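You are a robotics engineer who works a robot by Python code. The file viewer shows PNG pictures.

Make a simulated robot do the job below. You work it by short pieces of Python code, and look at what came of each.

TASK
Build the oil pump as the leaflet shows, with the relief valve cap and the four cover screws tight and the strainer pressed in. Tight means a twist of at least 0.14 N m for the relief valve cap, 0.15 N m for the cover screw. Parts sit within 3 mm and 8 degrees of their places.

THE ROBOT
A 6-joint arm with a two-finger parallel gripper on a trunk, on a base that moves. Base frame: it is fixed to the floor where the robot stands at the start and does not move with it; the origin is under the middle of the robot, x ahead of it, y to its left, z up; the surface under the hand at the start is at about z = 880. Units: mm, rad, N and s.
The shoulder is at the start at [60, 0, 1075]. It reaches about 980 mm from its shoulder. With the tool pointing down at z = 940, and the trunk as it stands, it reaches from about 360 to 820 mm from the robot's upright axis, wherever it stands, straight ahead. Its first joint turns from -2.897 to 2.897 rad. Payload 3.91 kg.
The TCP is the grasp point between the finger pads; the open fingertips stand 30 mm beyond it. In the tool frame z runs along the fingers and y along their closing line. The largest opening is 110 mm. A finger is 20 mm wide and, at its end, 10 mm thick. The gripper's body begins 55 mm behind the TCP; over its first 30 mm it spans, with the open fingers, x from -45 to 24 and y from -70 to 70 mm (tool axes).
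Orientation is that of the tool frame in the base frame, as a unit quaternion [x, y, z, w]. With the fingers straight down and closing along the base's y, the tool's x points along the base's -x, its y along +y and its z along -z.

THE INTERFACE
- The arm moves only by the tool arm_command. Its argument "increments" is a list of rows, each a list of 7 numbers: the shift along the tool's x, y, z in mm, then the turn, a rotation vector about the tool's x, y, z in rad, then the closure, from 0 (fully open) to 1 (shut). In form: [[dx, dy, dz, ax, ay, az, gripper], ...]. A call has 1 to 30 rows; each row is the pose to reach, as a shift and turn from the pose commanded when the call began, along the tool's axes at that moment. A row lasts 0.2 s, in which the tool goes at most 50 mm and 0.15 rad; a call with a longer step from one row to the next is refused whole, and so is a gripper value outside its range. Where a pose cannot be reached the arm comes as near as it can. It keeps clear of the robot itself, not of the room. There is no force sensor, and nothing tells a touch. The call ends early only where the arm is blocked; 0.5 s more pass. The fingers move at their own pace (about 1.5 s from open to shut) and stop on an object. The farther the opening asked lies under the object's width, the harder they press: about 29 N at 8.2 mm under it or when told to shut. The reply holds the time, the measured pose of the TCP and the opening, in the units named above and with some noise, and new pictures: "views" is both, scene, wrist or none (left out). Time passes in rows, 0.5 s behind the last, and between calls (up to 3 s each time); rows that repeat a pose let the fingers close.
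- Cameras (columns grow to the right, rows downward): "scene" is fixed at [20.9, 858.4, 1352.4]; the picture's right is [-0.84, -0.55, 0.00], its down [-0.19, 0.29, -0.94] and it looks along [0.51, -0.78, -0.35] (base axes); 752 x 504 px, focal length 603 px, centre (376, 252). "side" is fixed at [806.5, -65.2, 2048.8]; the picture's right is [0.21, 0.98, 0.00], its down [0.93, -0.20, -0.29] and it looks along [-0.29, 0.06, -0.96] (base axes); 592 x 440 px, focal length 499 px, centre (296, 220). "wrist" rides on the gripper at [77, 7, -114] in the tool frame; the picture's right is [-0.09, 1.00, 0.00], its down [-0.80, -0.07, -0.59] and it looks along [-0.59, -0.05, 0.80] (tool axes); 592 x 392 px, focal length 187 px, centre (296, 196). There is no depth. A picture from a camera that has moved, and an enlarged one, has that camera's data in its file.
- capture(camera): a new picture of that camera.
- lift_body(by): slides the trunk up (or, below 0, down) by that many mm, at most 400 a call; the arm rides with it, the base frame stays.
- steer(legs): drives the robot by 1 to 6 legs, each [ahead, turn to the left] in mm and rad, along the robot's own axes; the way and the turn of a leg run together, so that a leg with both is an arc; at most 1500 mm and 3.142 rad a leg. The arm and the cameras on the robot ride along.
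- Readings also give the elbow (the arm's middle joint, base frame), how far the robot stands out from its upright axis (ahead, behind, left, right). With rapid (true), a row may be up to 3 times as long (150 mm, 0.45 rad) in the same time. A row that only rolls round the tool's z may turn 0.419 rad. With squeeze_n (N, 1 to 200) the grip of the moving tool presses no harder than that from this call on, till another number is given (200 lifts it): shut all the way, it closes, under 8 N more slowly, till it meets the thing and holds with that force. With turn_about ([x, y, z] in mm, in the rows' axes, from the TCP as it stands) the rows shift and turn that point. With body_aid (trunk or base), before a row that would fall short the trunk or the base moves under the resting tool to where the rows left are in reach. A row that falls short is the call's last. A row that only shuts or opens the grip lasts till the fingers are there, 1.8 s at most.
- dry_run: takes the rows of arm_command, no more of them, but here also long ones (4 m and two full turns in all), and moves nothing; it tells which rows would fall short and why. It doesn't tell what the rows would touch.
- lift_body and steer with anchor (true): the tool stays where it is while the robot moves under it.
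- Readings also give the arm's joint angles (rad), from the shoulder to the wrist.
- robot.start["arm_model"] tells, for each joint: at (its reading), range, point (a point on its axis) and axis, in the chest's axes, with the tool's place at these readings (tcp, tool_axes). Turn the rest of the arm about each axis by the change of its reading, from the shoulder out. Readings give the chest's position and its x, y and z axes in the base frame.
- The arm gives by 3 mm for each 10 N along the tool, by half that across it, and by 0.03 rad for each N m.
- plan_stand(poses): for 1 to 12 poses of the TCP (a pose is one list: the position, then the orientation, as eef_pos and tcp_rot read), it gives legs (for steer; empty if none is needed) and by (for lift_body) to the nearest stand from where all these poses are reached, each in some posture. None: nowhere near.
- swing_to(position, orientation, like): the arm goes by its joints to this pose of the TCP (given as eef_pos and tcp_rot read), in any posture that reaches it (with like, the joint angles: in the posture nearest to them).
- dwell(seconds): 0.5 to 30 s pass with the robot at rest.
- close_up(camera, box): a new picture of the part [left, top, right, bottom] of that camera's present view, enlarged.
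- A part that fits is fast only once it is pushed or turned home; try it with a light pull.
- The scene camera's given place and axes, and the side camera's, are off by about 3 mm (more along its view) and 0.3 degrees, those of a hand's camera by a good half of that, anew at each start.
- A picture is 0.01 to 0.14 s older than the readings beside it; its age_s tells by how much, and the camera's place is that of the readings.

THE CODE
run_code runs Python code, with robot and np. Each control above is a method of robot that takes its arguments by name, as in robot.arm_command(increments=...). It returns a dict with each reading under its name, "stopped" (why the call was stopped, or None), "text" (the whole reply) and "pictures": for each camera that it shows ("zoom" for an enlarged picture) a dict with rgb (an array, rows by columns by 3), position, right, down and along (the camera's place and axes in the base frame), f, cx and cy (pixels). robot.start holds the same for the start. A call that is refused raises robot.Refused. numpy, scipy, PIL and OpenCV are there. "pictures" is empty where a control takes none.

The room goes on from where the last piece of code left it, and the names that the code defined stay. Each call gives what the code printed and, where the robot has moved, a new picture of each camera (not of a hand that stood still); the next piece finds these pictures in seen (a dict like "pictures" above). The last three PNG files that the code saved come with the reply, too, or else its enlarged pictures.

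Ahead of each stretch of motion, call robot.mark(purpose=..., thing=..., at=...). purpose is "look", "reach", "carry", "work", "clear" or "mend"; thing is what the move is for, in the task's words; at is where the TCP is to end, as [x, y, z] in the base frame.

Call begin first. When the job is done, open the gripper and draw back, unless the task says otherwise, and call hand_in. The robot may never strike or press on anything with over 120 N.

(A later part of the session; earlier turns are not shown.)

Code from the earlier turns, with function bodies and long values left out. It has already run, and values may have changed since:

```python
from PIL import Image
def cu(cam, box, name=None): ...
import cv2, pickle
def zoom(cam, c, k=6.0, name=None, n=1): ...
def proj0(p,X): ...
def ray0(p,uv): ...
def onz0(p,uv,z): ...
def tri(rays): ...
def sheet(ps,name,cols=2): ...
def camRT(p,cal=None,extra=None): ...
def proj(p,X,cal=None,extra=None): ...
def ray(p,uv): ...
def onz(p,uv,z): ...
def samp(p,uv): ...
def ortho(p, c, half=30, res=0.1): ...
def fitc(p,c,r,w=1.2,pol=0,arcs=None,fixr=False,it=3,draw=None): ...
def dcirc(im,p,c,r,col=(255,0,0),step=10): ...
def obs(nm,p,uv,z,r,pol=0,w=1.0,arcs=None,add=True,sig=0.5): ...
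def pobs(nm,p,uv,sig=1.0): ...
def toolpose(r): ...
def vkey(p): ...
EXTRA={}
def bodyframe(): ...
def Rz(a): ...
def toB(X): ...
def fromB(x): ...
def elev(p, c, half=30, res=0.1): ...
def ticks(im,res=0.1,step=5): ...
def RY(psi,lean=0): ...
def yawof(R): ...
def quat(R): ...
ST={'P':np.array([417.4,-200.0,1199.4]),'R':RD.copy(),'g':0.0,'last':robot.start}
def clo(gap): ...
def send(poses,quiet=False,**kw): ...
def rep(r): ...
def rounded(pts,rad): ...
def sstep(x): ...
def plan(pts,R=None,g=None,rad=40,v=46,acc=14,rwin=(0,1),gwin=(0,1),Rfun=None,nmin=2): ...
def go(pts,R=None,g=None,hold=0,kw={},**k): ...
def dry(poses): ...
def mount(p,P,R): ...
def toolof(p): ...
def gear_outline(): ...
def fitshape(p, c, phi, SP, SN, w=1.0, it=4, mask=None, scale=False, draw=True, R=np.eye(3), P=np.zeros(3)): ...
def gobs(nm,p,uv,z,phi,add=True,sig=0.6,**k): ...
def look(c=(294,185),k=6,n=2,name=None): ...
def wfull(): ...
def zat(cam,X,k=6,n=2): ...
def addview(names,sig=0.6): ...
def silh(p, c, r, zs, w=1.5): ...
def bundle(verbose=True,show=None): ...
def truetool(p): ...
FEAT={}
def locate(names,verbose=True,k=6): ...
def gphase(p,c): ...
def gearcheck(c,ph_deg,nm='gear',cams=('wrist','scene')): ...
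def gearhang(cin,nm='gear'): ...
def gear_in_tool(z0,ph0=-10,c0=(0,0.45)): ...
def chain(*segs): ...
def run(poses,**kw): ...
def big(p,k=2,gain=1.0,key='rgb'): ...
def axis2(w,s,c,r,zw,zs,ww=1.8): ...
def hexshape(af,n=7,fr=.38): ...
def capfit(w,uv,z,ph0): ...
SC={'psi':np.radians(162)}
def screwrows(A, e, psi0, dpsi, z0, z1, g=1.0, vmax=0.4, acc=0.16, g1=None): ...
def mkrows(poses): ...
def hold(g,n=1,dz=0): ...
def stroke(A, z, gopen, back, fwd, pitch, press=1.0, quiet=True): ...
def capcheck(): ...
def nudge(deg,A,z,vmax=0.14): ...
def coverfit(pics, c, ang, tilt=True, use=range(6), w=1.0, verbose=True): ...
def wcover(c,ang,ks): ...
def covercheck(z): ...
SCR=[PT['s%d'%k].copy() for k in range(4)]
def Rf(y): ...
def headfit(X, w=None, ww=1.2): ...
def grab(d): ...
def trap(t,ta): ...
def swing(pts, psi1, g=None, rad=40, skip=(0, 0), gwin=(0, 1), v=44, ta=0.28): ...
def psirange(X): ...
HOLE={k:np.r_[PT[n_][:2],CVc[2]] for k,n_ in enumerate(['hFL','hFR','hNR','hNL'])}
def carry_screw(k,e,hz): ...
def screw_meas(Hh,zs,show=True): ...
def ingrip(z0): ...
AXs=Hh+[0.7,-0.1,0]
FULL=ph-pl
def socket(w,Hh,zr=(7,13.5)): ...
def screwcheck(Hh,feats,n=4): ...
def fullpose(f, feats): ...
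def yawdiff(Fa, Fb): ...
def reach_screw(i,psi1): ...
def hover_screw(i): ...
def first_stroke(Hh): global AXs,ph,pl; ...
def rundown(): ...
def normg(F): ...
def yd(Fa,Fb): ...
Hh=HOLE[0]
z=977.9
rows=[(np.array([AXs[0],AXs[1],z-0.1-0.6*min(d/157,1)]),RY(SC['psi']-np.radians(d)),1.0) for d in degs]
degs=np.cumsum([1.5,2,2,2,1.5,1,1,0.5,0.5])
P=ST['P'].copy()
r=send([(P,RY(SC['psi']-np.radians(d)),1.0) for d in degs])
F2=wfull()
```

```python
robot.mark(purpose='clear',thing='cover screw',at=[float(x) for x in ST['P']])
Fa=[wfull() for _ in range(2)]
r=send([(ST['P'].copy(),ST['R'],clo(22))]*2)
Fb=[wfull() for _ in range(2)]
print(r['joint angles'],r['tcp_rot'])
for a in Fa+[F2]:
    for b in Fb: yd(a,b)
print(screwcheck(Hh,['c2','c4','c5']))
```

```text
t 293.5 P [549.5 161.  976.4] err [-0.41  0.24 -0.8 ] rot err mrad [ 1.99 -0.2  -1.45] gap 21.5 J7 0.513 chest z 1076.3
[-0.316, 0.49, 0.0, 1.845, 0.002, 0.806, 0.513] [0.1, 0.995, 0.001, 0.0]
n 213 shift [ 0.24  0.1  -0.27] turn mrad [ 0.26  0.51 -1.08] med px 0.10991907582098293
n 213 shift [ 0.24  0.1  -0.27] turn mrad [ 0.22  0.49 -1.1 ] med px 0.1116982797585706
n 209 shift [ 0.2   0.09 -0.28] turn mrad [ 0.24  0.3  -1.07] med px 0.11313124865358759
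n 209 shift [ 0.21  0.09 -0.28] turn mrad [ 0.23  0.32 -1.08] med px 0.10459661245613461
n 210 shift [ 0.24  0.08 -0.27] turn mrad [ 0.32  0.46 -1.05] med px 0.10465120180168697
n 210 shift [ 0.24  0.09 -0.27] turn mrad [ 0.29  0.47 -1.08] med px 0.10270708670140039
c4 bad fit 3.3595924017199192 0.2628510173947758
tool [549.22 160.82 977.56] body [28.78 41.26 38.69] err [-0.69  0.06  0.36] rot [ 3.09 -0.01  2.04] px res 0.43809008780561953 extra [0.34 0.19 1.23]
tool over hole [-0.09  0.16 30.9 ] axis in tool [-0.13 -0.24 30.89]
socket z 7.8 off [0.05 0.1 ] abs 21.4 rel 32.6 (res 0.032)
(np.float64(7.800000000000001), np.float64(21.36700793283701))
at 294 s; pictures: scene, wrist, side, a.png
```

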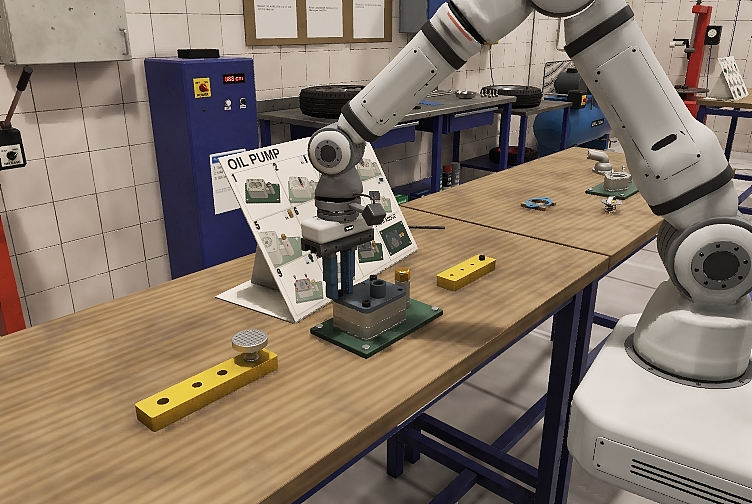

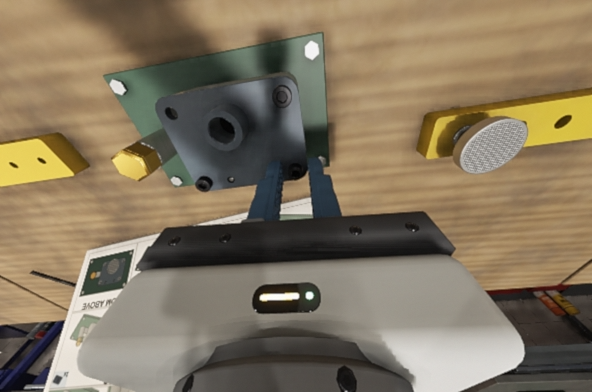

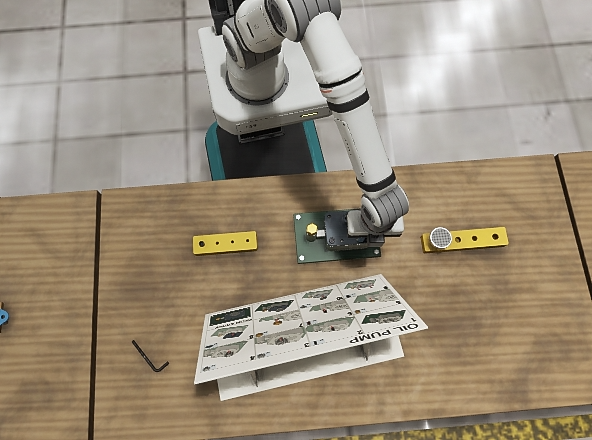

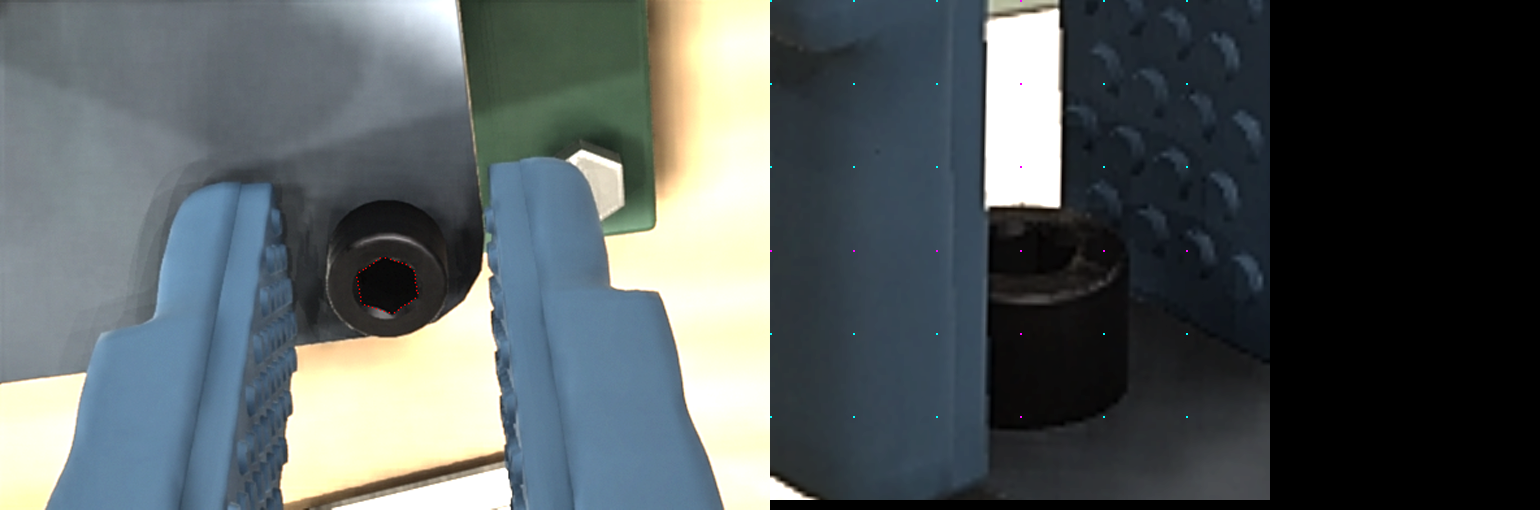

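```python
robot.mark(purpose='work',thing='cover screw',at=[float(x) for x in ST['P']])
P=ST['P'].copy()
rows=[(P,ST['R'],1.0)]*2+screwrows(AXs,(0,0),SC['psi'],-np.radians(80),P[2],P[2]-0.1)
r=send(rows); SC['psi']-=np.radians(80)
print(screwcheck(Hh,['c2','c4','c5']))
F2=wfull(); print(r['joint angles'],r['tcp_rot'])
```

```text
t 296.0 P [549.6 159.8 977. ] err [-0.31 -0.96 -0.1 ] rot err mrad [-1.4   1.43 -3.94] gap 12.0 J7 1.915 chest z 1076.3
c2 bad fit 4.312946499028478 0.4094304268378153
tool [549.67 161.25 978.26] body [29.17 41.75 39.39] err [-0.23  0.49  1.16] rot [ 1.07  2.03 -1.74] px res 0.5424692807663405 extra [-0.69 -0.48  1.22]
tool over hole [ 0.37  0.59 31.59] axis in tool [-0.63 -0.29 31.59]
socket z 7.0 off [ 0.3  -0.05] abs 6.3 rel 37.8 (res 0.058)
(np.float64(7.0), np.float64(6.277246246992069))
[-0.318, 0.492, 0.0, 1.841, 0.002, 0.81, 1.915] [0.717, 0.697, -0.001, 0.0]
at 296 s; pictures: scene, wrist, side, a.png
```

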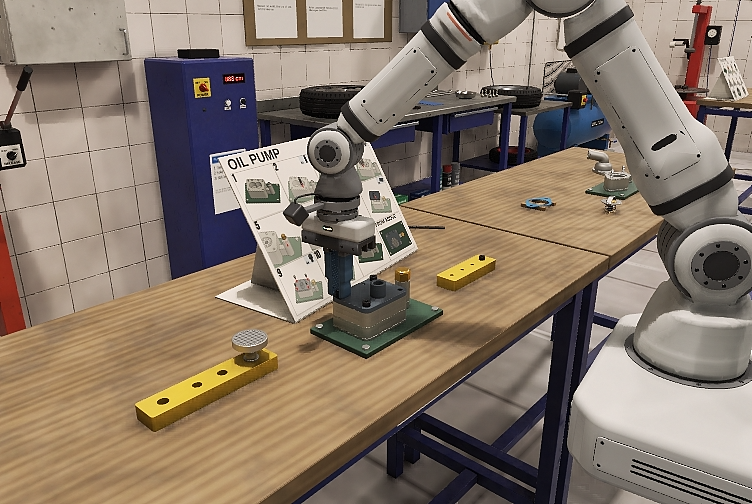

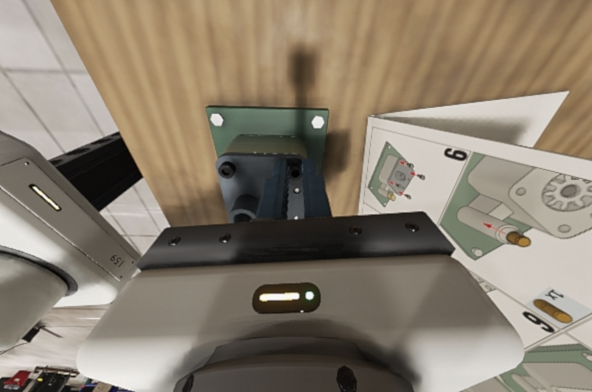

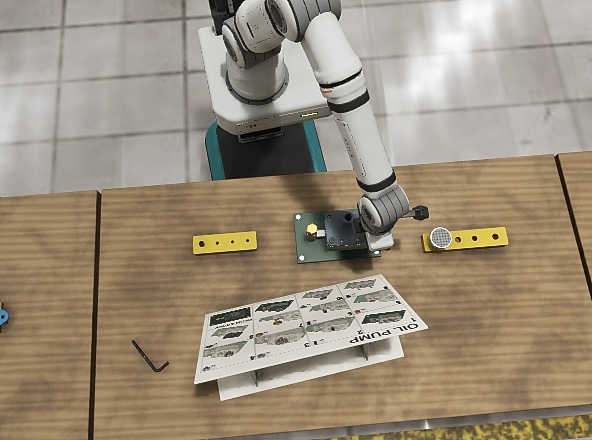

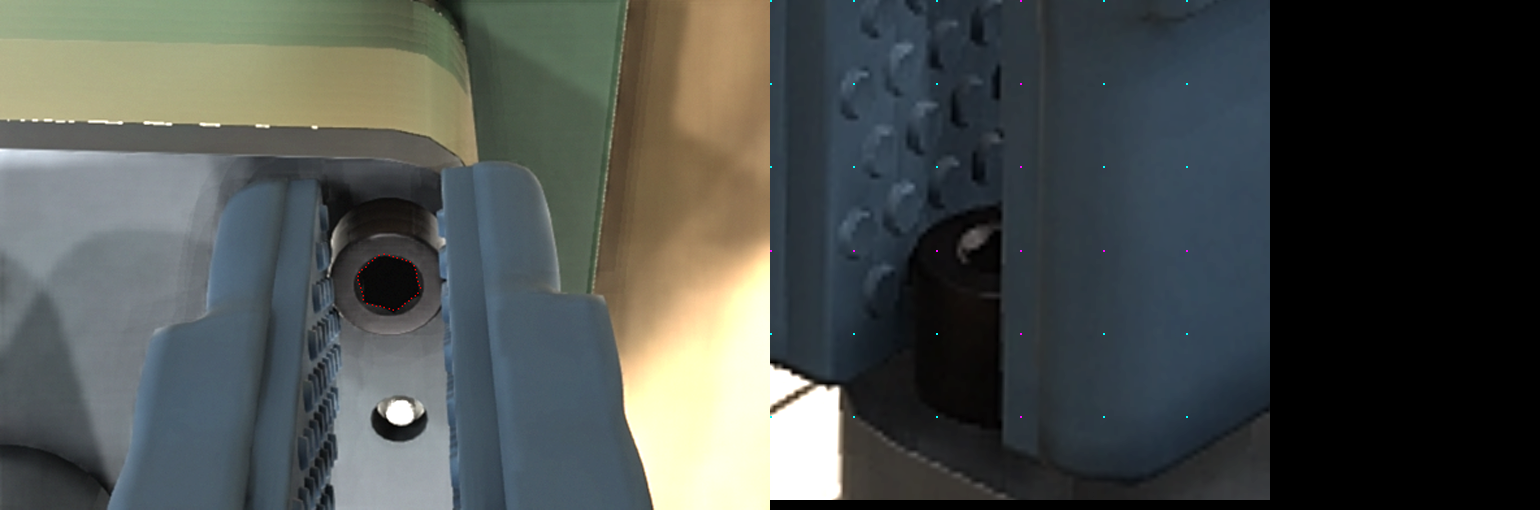

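```python
P0=ST['P'].copy()
r=send([(P0+[0,0,7],ST['R'],1.0)],views='wrist')
print(r['pictures']['wrist'].get('age_s'),r['text'][:200])
G1=dict(r['pictures']['wrist']); G1['cam']='wrist'
G2=wfull(); G3=wfull()
for g_ in (G1,G2,G3): yd(F2,g_)
print(screwcheck(Hh,['c4','c5']))
```

```text
t 296.6 P [550.7 160.8 978.2] err [ 0.79  0.04 -5.9 ] rot err mrad [ 1.47  4.23 -6.77] gap 12.1 J7 1.911 chest z 1074.1
0.036 t: 296.6
eef_pos: [550.7, 160.8, 978.2]
tcp_rot: [0.718, 0.696, -0.001, -0.002]
finger_gap: 12.1
joint angles: [-0.316, 0.489, 0.0, 1.84, 0.005, 0.817, 1.911]
elbow: [268.9, 71.1, 1408.5]
joints allow
n 137 shift [ 0.95 -0.17  0.77] turn mrad [ 0.66  4.79 -2.95] med px 0.04882628665450284
n 137 shift [ 0.95 -0.18  0.77] turn mrad [ 0.68  4.79 -2.99] med px 0.04655267441910382
n 137 shift [ 0.93 -0.16  0.76] turn mrad [ 0.6   4.68 -2.98] med px 0.047532671074463906
tool [549.69 161.   978.79] body [29.23 41.5  39.93] err [-0.21  0.24 -5.31] rot [ 1.97  5.79 -2.42] px res 0.31264918037868483 extra [-0.69  0.26  0.29]
tool over hole [ 0.39  0.34 32.13] axis in tool [-0.41 -0.19 32.13]
socket z 7.0 off [ 0.24 -0.05] abs 3.4 rel 35.0 (res 0.053)
(np.float64(7.0), np.float64(3.4431746724390013))
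at 297 s; pictures: scene, wrist, side, a.png
```

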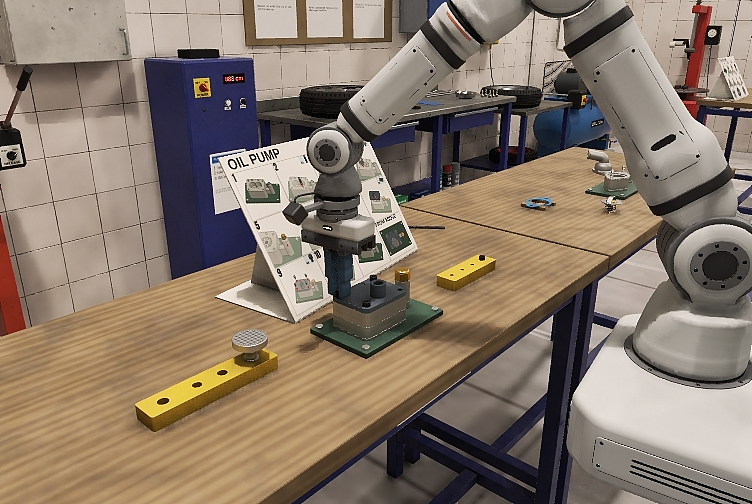

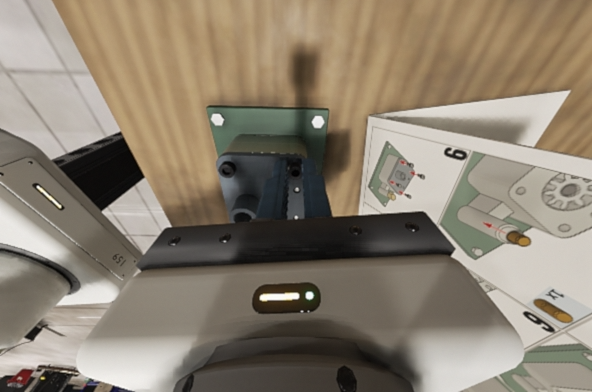

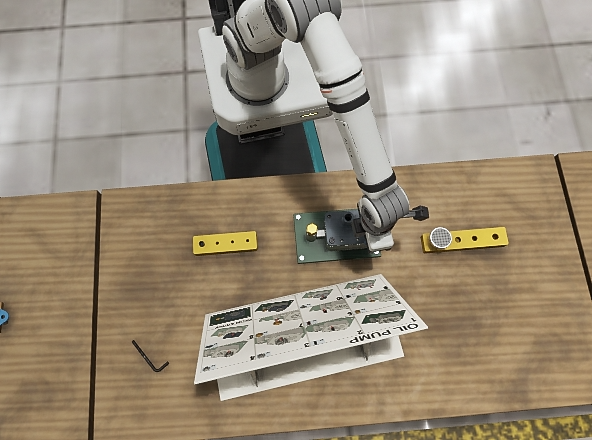

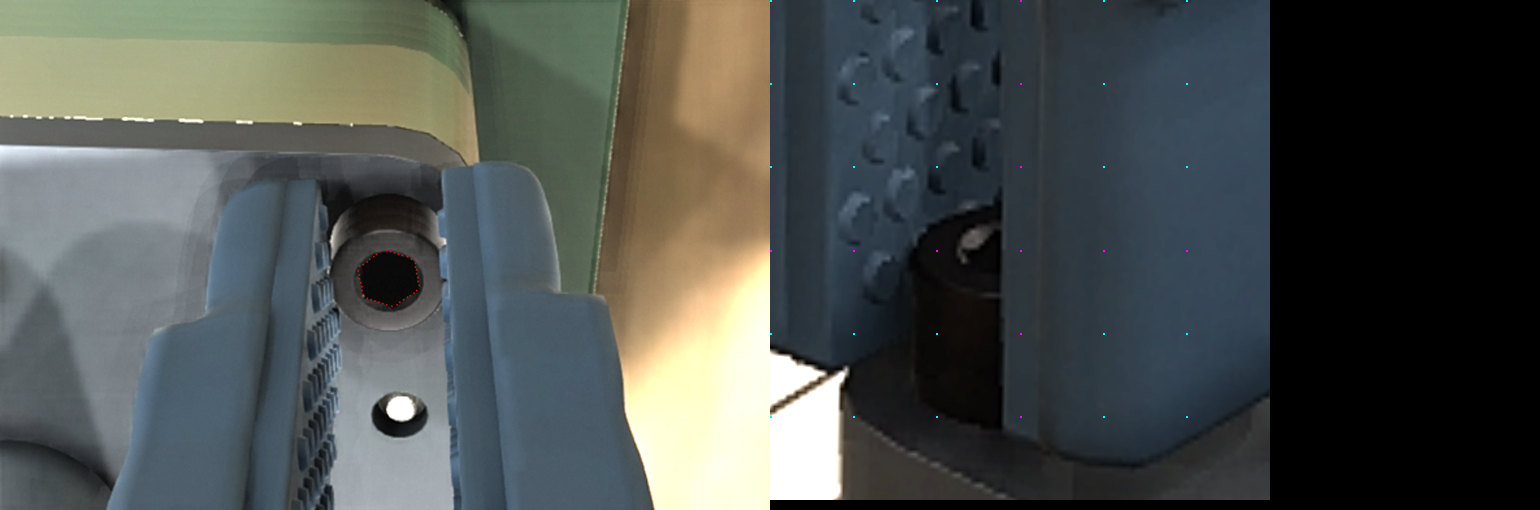

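```python
G4=wfull(); yd(F2,G4)
r=send([(P0+[0,0,13],ST['R'],1.0)],views='wrist')
print(r['text'][:200])
G5=wfull(); yd(F2,G5)
print(screwcheck(Hh,['c4','c5']))
```

```text
n 137 shift [ 0.97 -0.17  0.77] turn mrad [ 0.65  4.86 -3.03] med px 0.050501055812617324
t 297.9 P [549.1 159.6 987.9] err [-0.81 -1.16 -2.2 ] rot err mrad [-1.4   1.43 -3.94] gap 0.2 J7 1.915 chest z 1074.6
t: 297.9
eef_pos: [549.1, 159.6, 987.9]
tcp_rot: [0.717, 0.697, -0.001, 0.0]
finger_gap: 0.2
joint angles: [-0.318, 0.471, 0.0, 1.836, 0.0, 0.836, 1.915]
elbow: [262.7, 66.8, 1414.1]
joints allow a tu
n 137 shift [-2.32  0.26 11.95] turn mrad [-2.32 -6.88 -1.7 ] med px 0.28074334986504823
c4 bad fit 3.591466252485516 0.47825610808456887
c5 bad fit 2.312711167535372 0.3692163288392477
Traceback (most recent call last):
  File "code161", line 5, in <module>
    print(screwcheck(Hh,['c4','c5']))
          ~~~~~~~~~~^^^^^^^^^^^^^^^^
  File "code125", line 14, in screwcheck
    P,R=locate(feats); print('tool over hole',P-Hh,'axis in tool',R.T@(Hh-P))
        ~~~~~~^^^^^^^
  File "code30", line 17, in locate
    if verbose: print('tool',P,'body',toB(P),'err',P-ST['P'],'rot',1000*Rot.from_matrix(R@ST['R'].T).as_rotvec(),'px res',np.abs(fn(ex)[:-6]).max()*.5,'extra',ex[:3])
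                                                                                                                                 ^^
UnboundLocalError: cannot access local variable 'fn' where it is not associated with a value
at 298 s; pictures: scene, wrist, side, 967_zoom.png, 968_zoom.png
```

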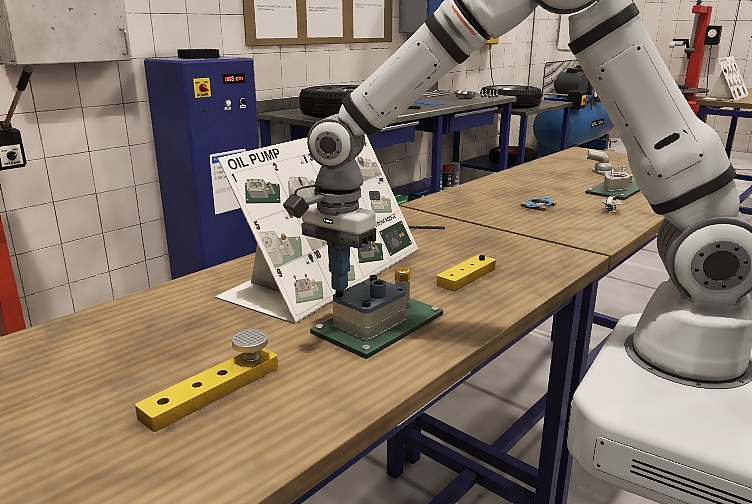

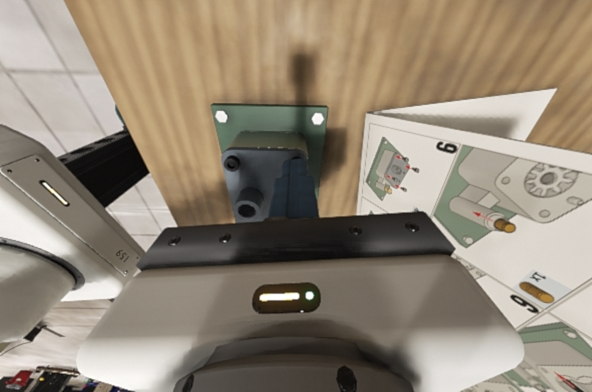

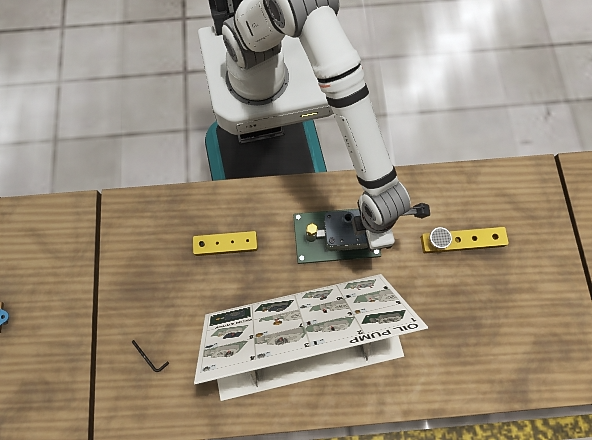

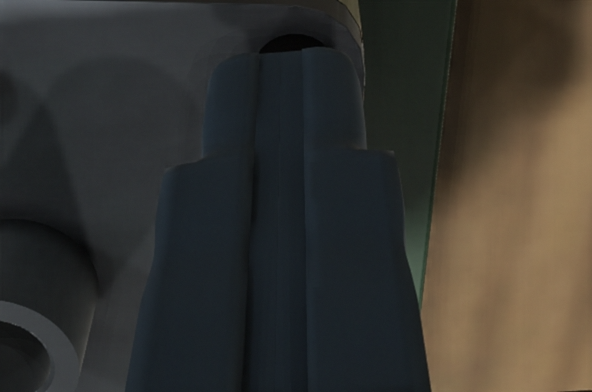

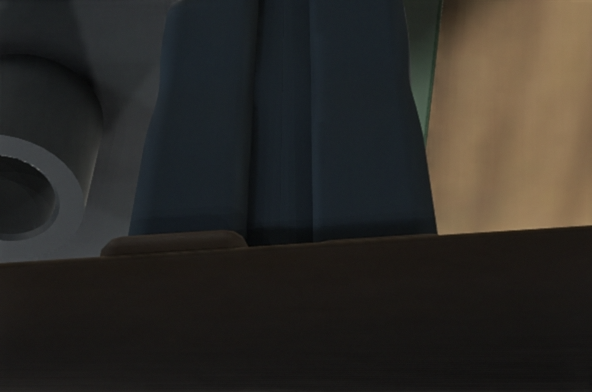

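```python
reach_screw(3,np.radians(70))
e=hover_screw(3); print(e)
```

```text
23
t 303.6 P [ 470.  -216.   949.6] err [ 1.41 -0.45  0.46] rot err mrad [3.28 2.29 5.29] gap 21.8 J7 -1.714 chest z 1074.6
head [ 466.59 -218.14  910.64] r 6.33 res 0.010 in tool [ 1.4   0.32 38.15]
reading [ 467.39 -216.94  949.29] cmd [ 468.59 -215.55  949.14]
[ 1.4   0.32 38.15]
at 304 s; pictures: scene, wrist, side, b.png
```

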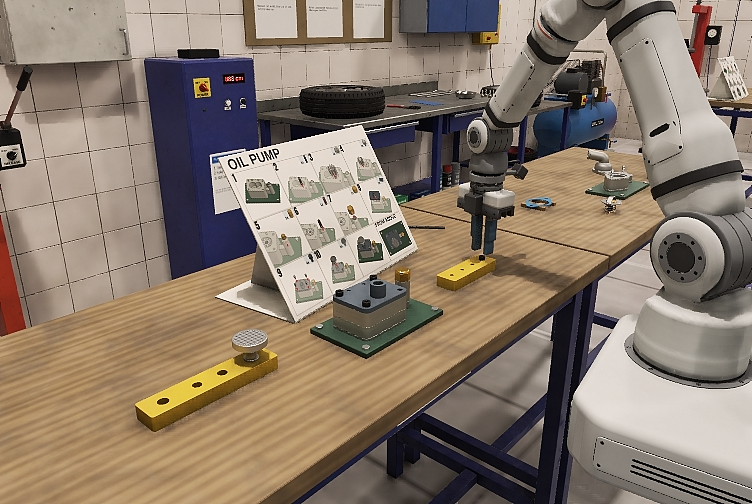

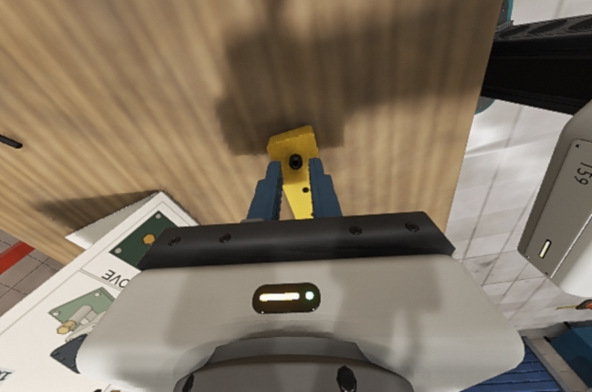

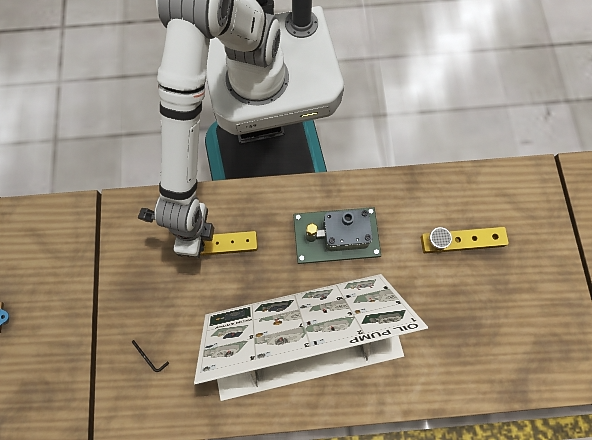

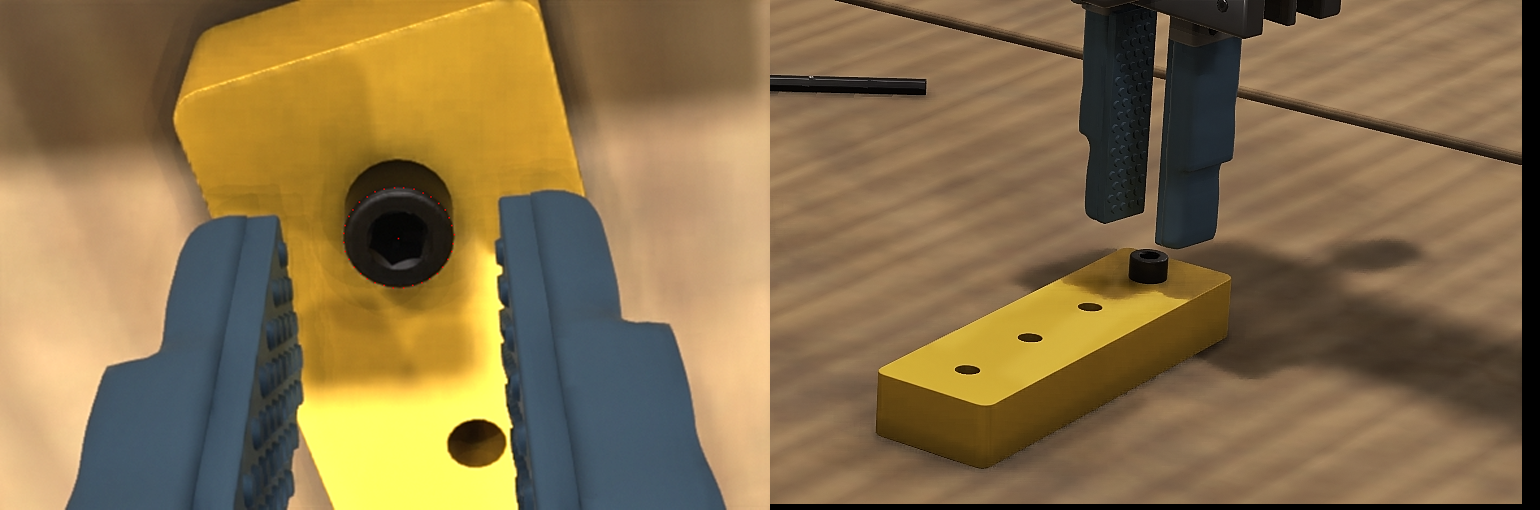

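```python
s=zat('scene',SCR[3]+[0,0,8],6); P=ST['P']+[0.3,-0.3,0]; R=ST['R']
im=s['rgb'].copy(); s2=dict(s); 
k=2; I=cv2.resize(im,None,fx=k,fy=k,interpolation=cv2.INTER_CUBIC)
for sy in(-1,1):
    for x in(-10,10):
        for y in (11,21):
            u=proj(s,P+R@np.array([x,sy*y,29.8])); cv2.circle(I,tuple(np.round((u+.5)*k-.5).astype(int)),2,(255,0,0),-1)
for a in np.linspace(0,2*np.pi,24):
    u=proj(s,SCR[3]+[6.4*np.cos(a),6.4*np.sin(a),-0.3]); cv2.circle(I,tuple(np.round((u+.5)*k-.5).astype(int)),1,(0,255,0),-1)
u=proj(s,SCR[3]+[0,0,8])*k
Image.fromarray(cv2.resize(I[int(u[1])-200:int(u[1])+160,int(u[0])-250:int(u[0])+250],None,fx=2,fy=2)).save('a.png')
```

```text
at 304 s; pictures: a.png
```

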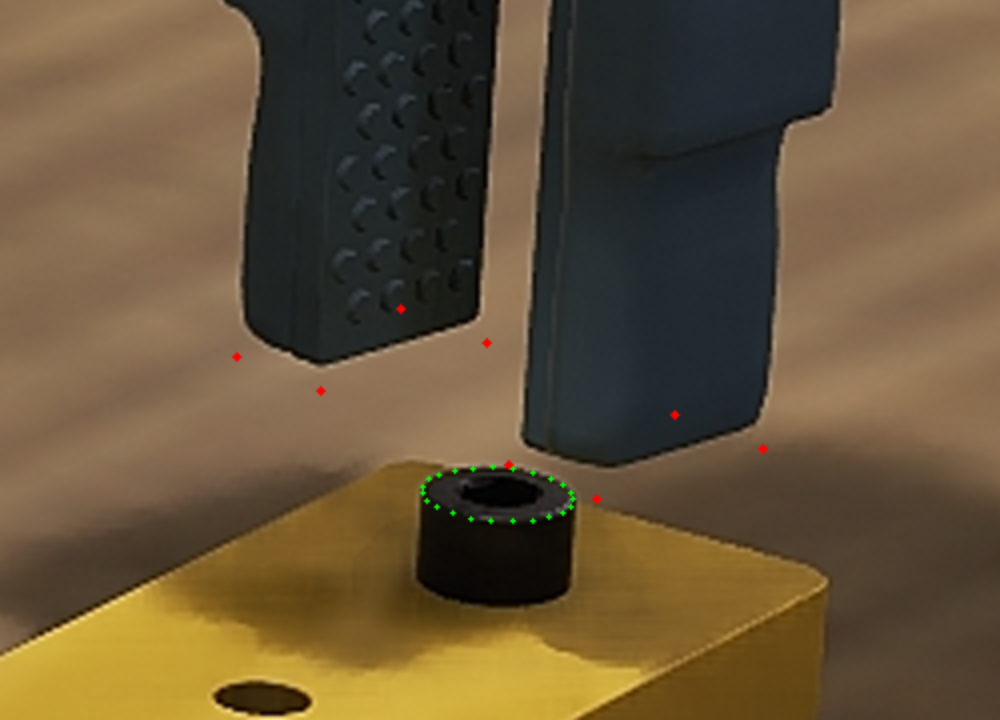

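```python
grab([0.7,0.3,16.0])
e,w=ingrip(23.4); sheet([big(w,1.3,1.8,'dr'),zat('scene',SCR[3]+[0,0,8],6)['rgb']],'a.png')
```

```text
t 305.6 P [ 468.6 -216.8  932. ] err [ 0.53 -0.69 -1.14] rot err mrad [3.28 2.29 5.29] gap 11.9 J7 -1.714 chest z 1074.5
head in tool [-0.22 -0.07 23.4 ] 0.029409648573075486
at 306 s; pictures: scene, wrist, side, a.png
```

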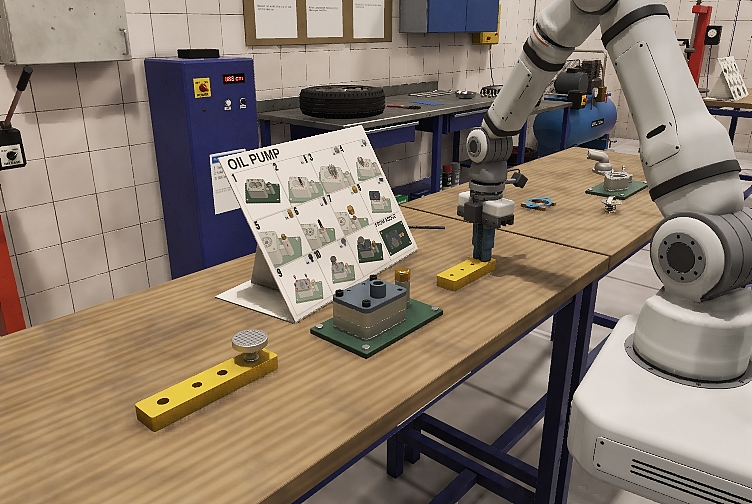

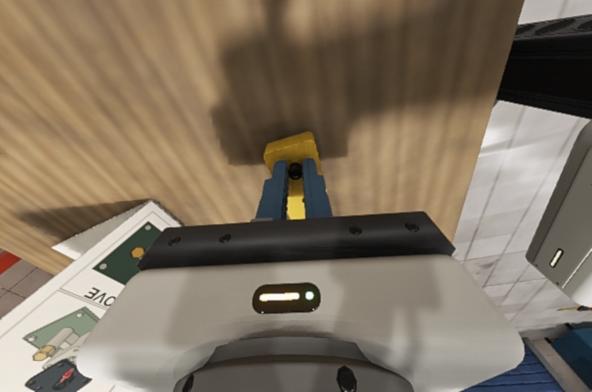

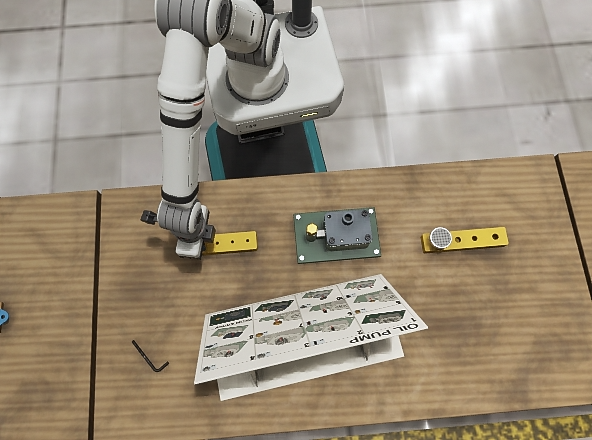

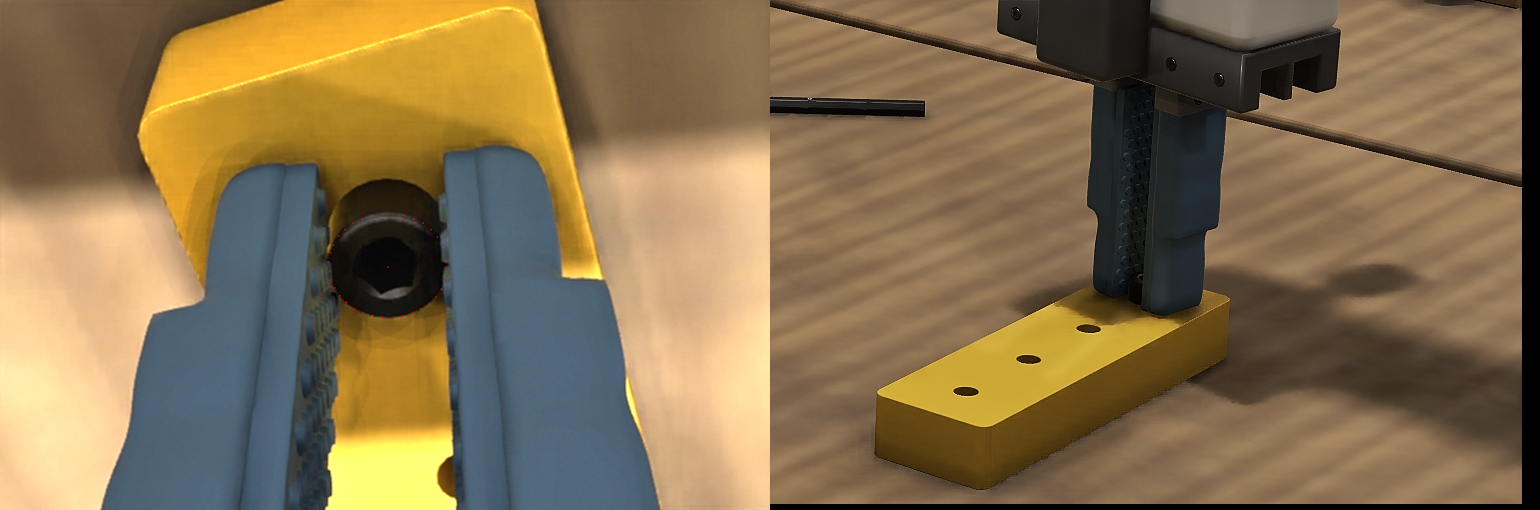

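```python
Hh=HOLE[2]; carry_screw(2,e,51)
print({k:(np.round(v[0],1),v[1]) for k,v in FEAT.items()})
f=wfull(); print({k:np.round(proj(f,v[0])) for k,v in FEAT.items()})
```

```text
17
t 309.3 P [481.6  88.  997.4] err [-0.08  0.49 -0.26] rot err mrad [-3.85  2.27 -3.05] gap 11.9 J7 -2.796 chest z 1074.5
{'c0': (array([549.3, 160.8, 946.6]), 4.5), 'c1': (array([538.1,  79.6, 946.6]), 4.5), 'c2': (array([480.7,  87.4, 946.7]), 4.5), 'c3': (array([491.8, 168.7, 946.7]), 4.5), 'c4': (array([548.1, 137.8, 946.6]), 3.45), 'c5': (array([543.2, 102.1, 946.6]), 3.45)}
{'c0': array([188., 102.]), 'c1': array([290.,  91.]), 'c2': array([297., 160.]), 'c3': array([213., 167.]), 'c4': array([215.,  96.]), 'c5': array([260.,  92.])}
at 309 s; pictures: scene, wrist, side
```

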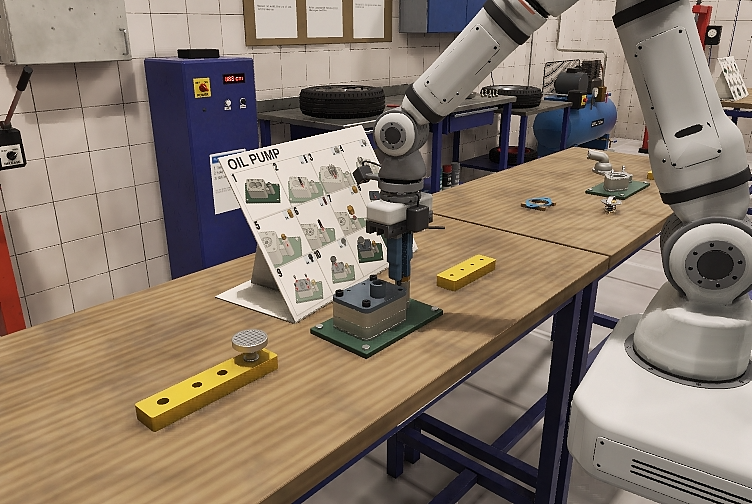

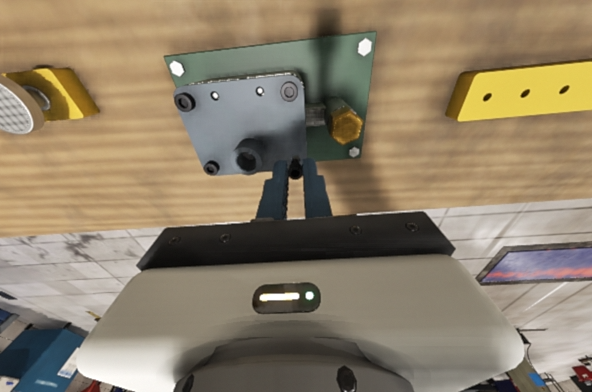

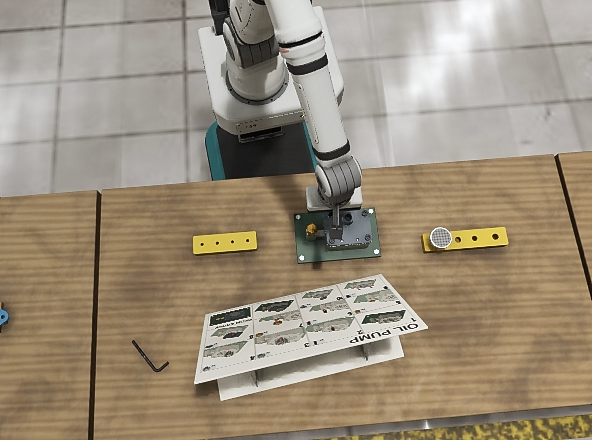

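```python
P,R=locate(['c4','c5'])
for k_ in (0,1,3):
    w=zat('wrist',HOLE[k_]+[0,0,8]); w['extra']=EXTRA[vkey(w)]; w['dr']=w['rgb'].copy()
    cc,rr,res=fitc(w,HOLE[k_]+[0,0,7.6],6.38,1.2,0,None,it=4,draw=w['dr']); print(k_,cc-HOLE[k_],rr,res)
X,e2=screw_meas(Hh,P[2]-np.array([42,40.5,39]))
print(P-Hh)
```

```text
tool [481.95  87.99 998.37] body [-28.01 -40.    59.5 ] err [0.27 0.48 0.7 ] rot [-0.49  3.65 -2.13] px res 0.46117678019788855 extra [-0.32 -0.46  0.7 ]
0 [0.21 0.29 7.6 ] 6.2400421635892 0.05988630448645882
1 [0.08 0.35 7.6 ] 6.239157354705641 0.05930266029409692
3 [0.2  0.19 7.6 ] 6.268263779776599 0.058994687926733125
[956.37  -0.59   3.27 957.87   0.06   3.86 959.37   0.08   3.82]
head top [ 1.08  0.73 28.86] in tool [-0.02 -0.05 22.84] res 0.0028205901217104312
[ 1.17  0.68 51.7 ]
at 309 s; pictures: a.png
```

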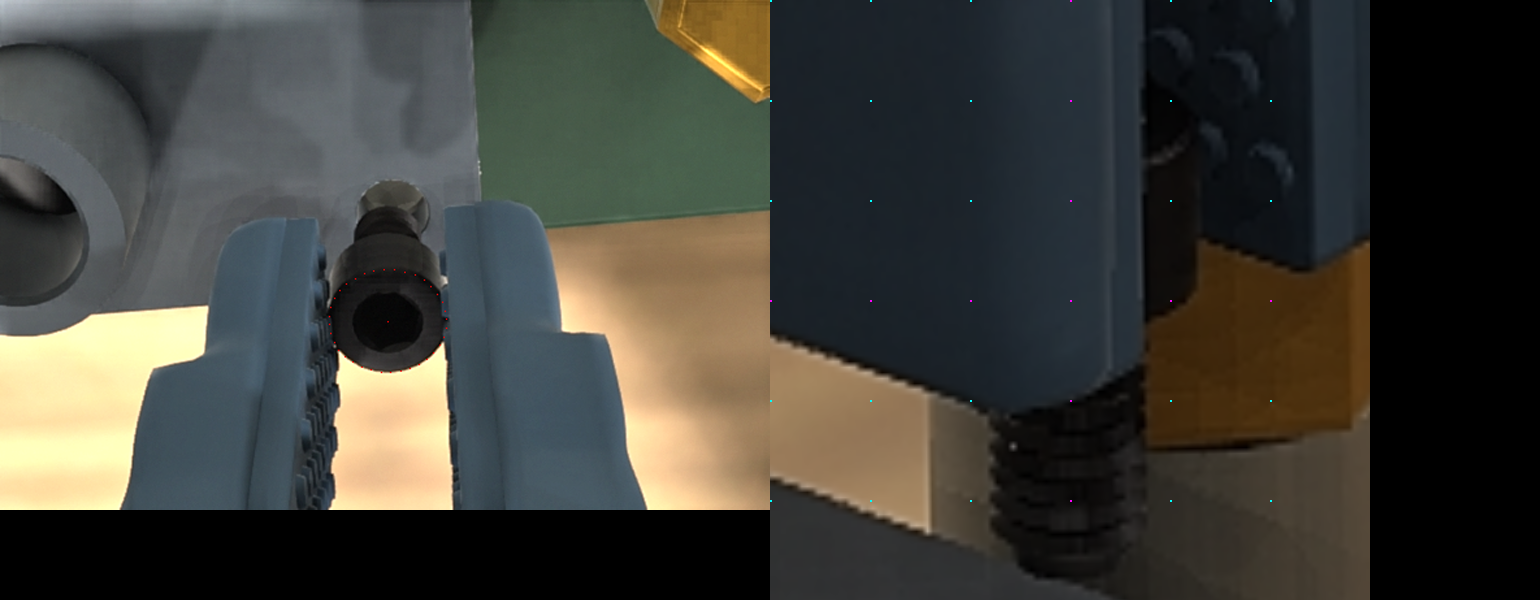

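```python
P=ST['P'].copy(); T=P+[-0.75,-0.45,0]
r=go([np.r_[T[:2],P[2]-2.5],np.r_[T[:2],981.6]],rad=1,acc=3)
for k_ in (0,1,3): FEAT['h%d'%k_]=(HOLE[k_]+[0,0,7.6],6.25,0,None)
print(screwcheck(Hh,['c4','c5','h0','h1','h3']))
```

```text
t 310.6 P [480.2  87.4 981.9] err [-0.73  0.34  0.3 ] rot err mrad [-3.99  0.27 -5.19] gap 11.9 J7 -2.794 chest z 1074.5
tool [480.48  87.3  982.15] body [-29.37 -40.89  43.28] err [-0.45  0.24  0.55] rot [-2.12  2.1  -1.63] px res 1.7043418563638397 extra [0.54 0.07 1.13]
tool over hole [-0.29 -0.01 35.49] axis in tool [ 0.35 -0.14 35.49]
socket z 11.6 off [ 0.02 -0.08] abs 5.0 rel 12.9 (res 0.065)
(np.float64(11.600000000000005), np.float64(5.003932100471659))
at 311 s; pictures: scene, wrist, side, a.png
```

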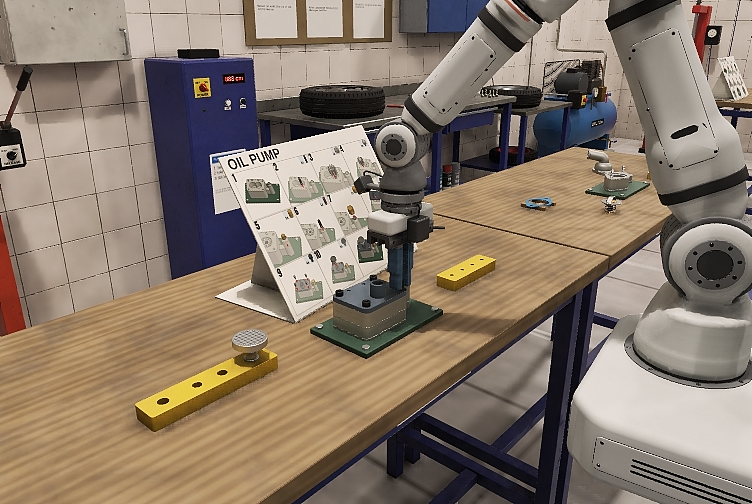

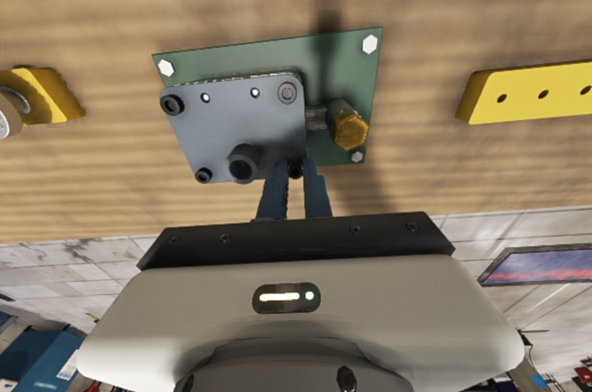

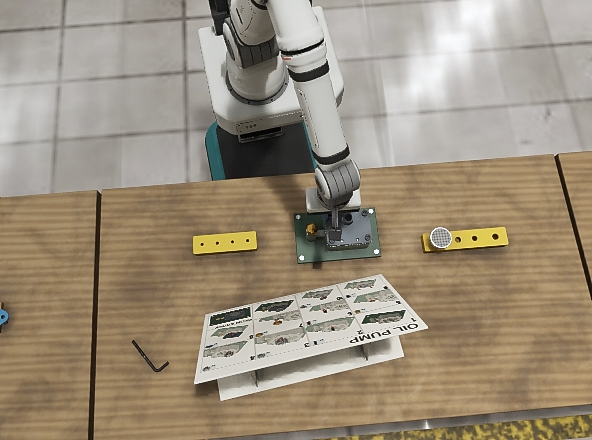

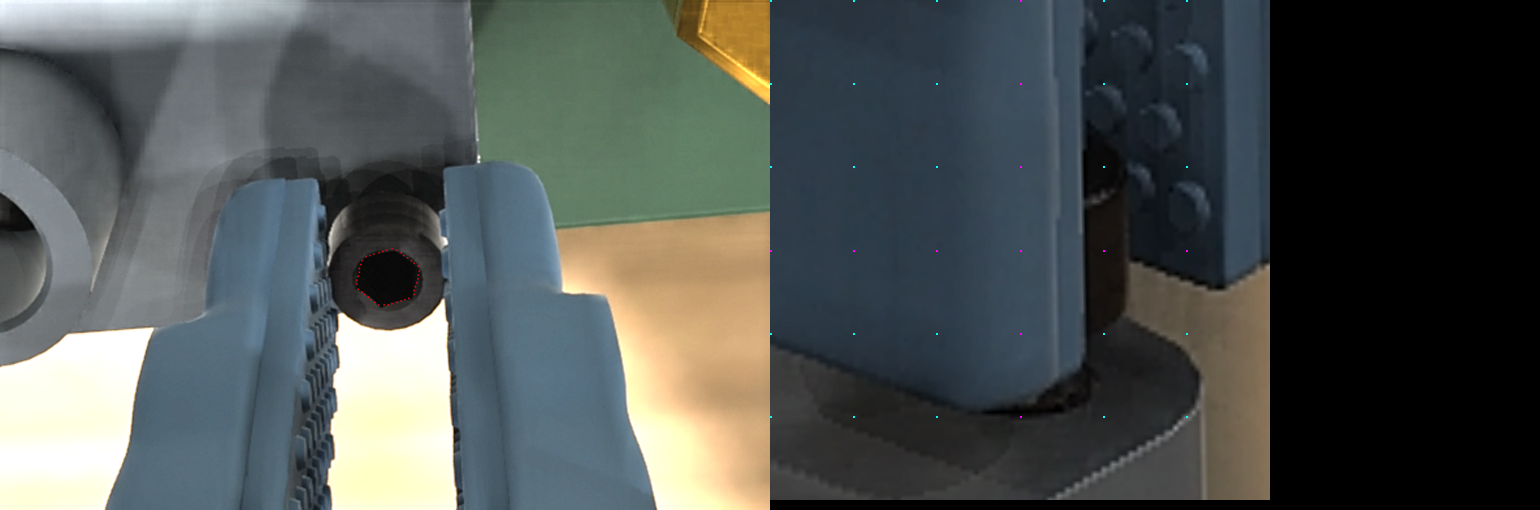

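```python
first_stroke(Hh)
f=wfull(); print({k:np.round(proj(f,v[0])) for k,v in FEAT.items()})
try: print(screwcheck(Hh,['h1','c5','c4','h0','h3']))
except Exception as ex: print(ex)
```

```text
t 314.4 P [481.   87.1 980.3] err [-0.38 -0.31 -0.2 ] rot err mrad [3.85 1.08 2.45] gap 11.8 J7 2.791 chest z 1074.5
{'c0': array([234.,  22.]), 'c1': array([340., 109.]), 'c2': array([295., 168.]), 'c3': array([203., 111.]), 'c4': array([271.,  47.]), 'c5': array([317.,  85.]), 'h0': array([231.,  20.]), 'h1': array([343., 111.]), 'h3': array([199., 114.])}
tool [480.42  86.84 980.54] body [-29.36 -41.36  41.67] err [-0.95 -0.57  0.04] rot [ 4.83 -0.45  4.46] px res 2.2182182694697303 extra [-0.25 -0.52  0.84]
tool over hole [-0.35 -0.47 33.88] axis in tool [ 0.45 -0.09 33.88]
socket z 10.4 off [ 0.12 -0.07] abs 46.8 rel 15.2 (res 0.060)
(np.float64(10.400000000000002), np.float64(46.772102803921165))
at 314 s; pictures: scene, wrist, side, a.png
```

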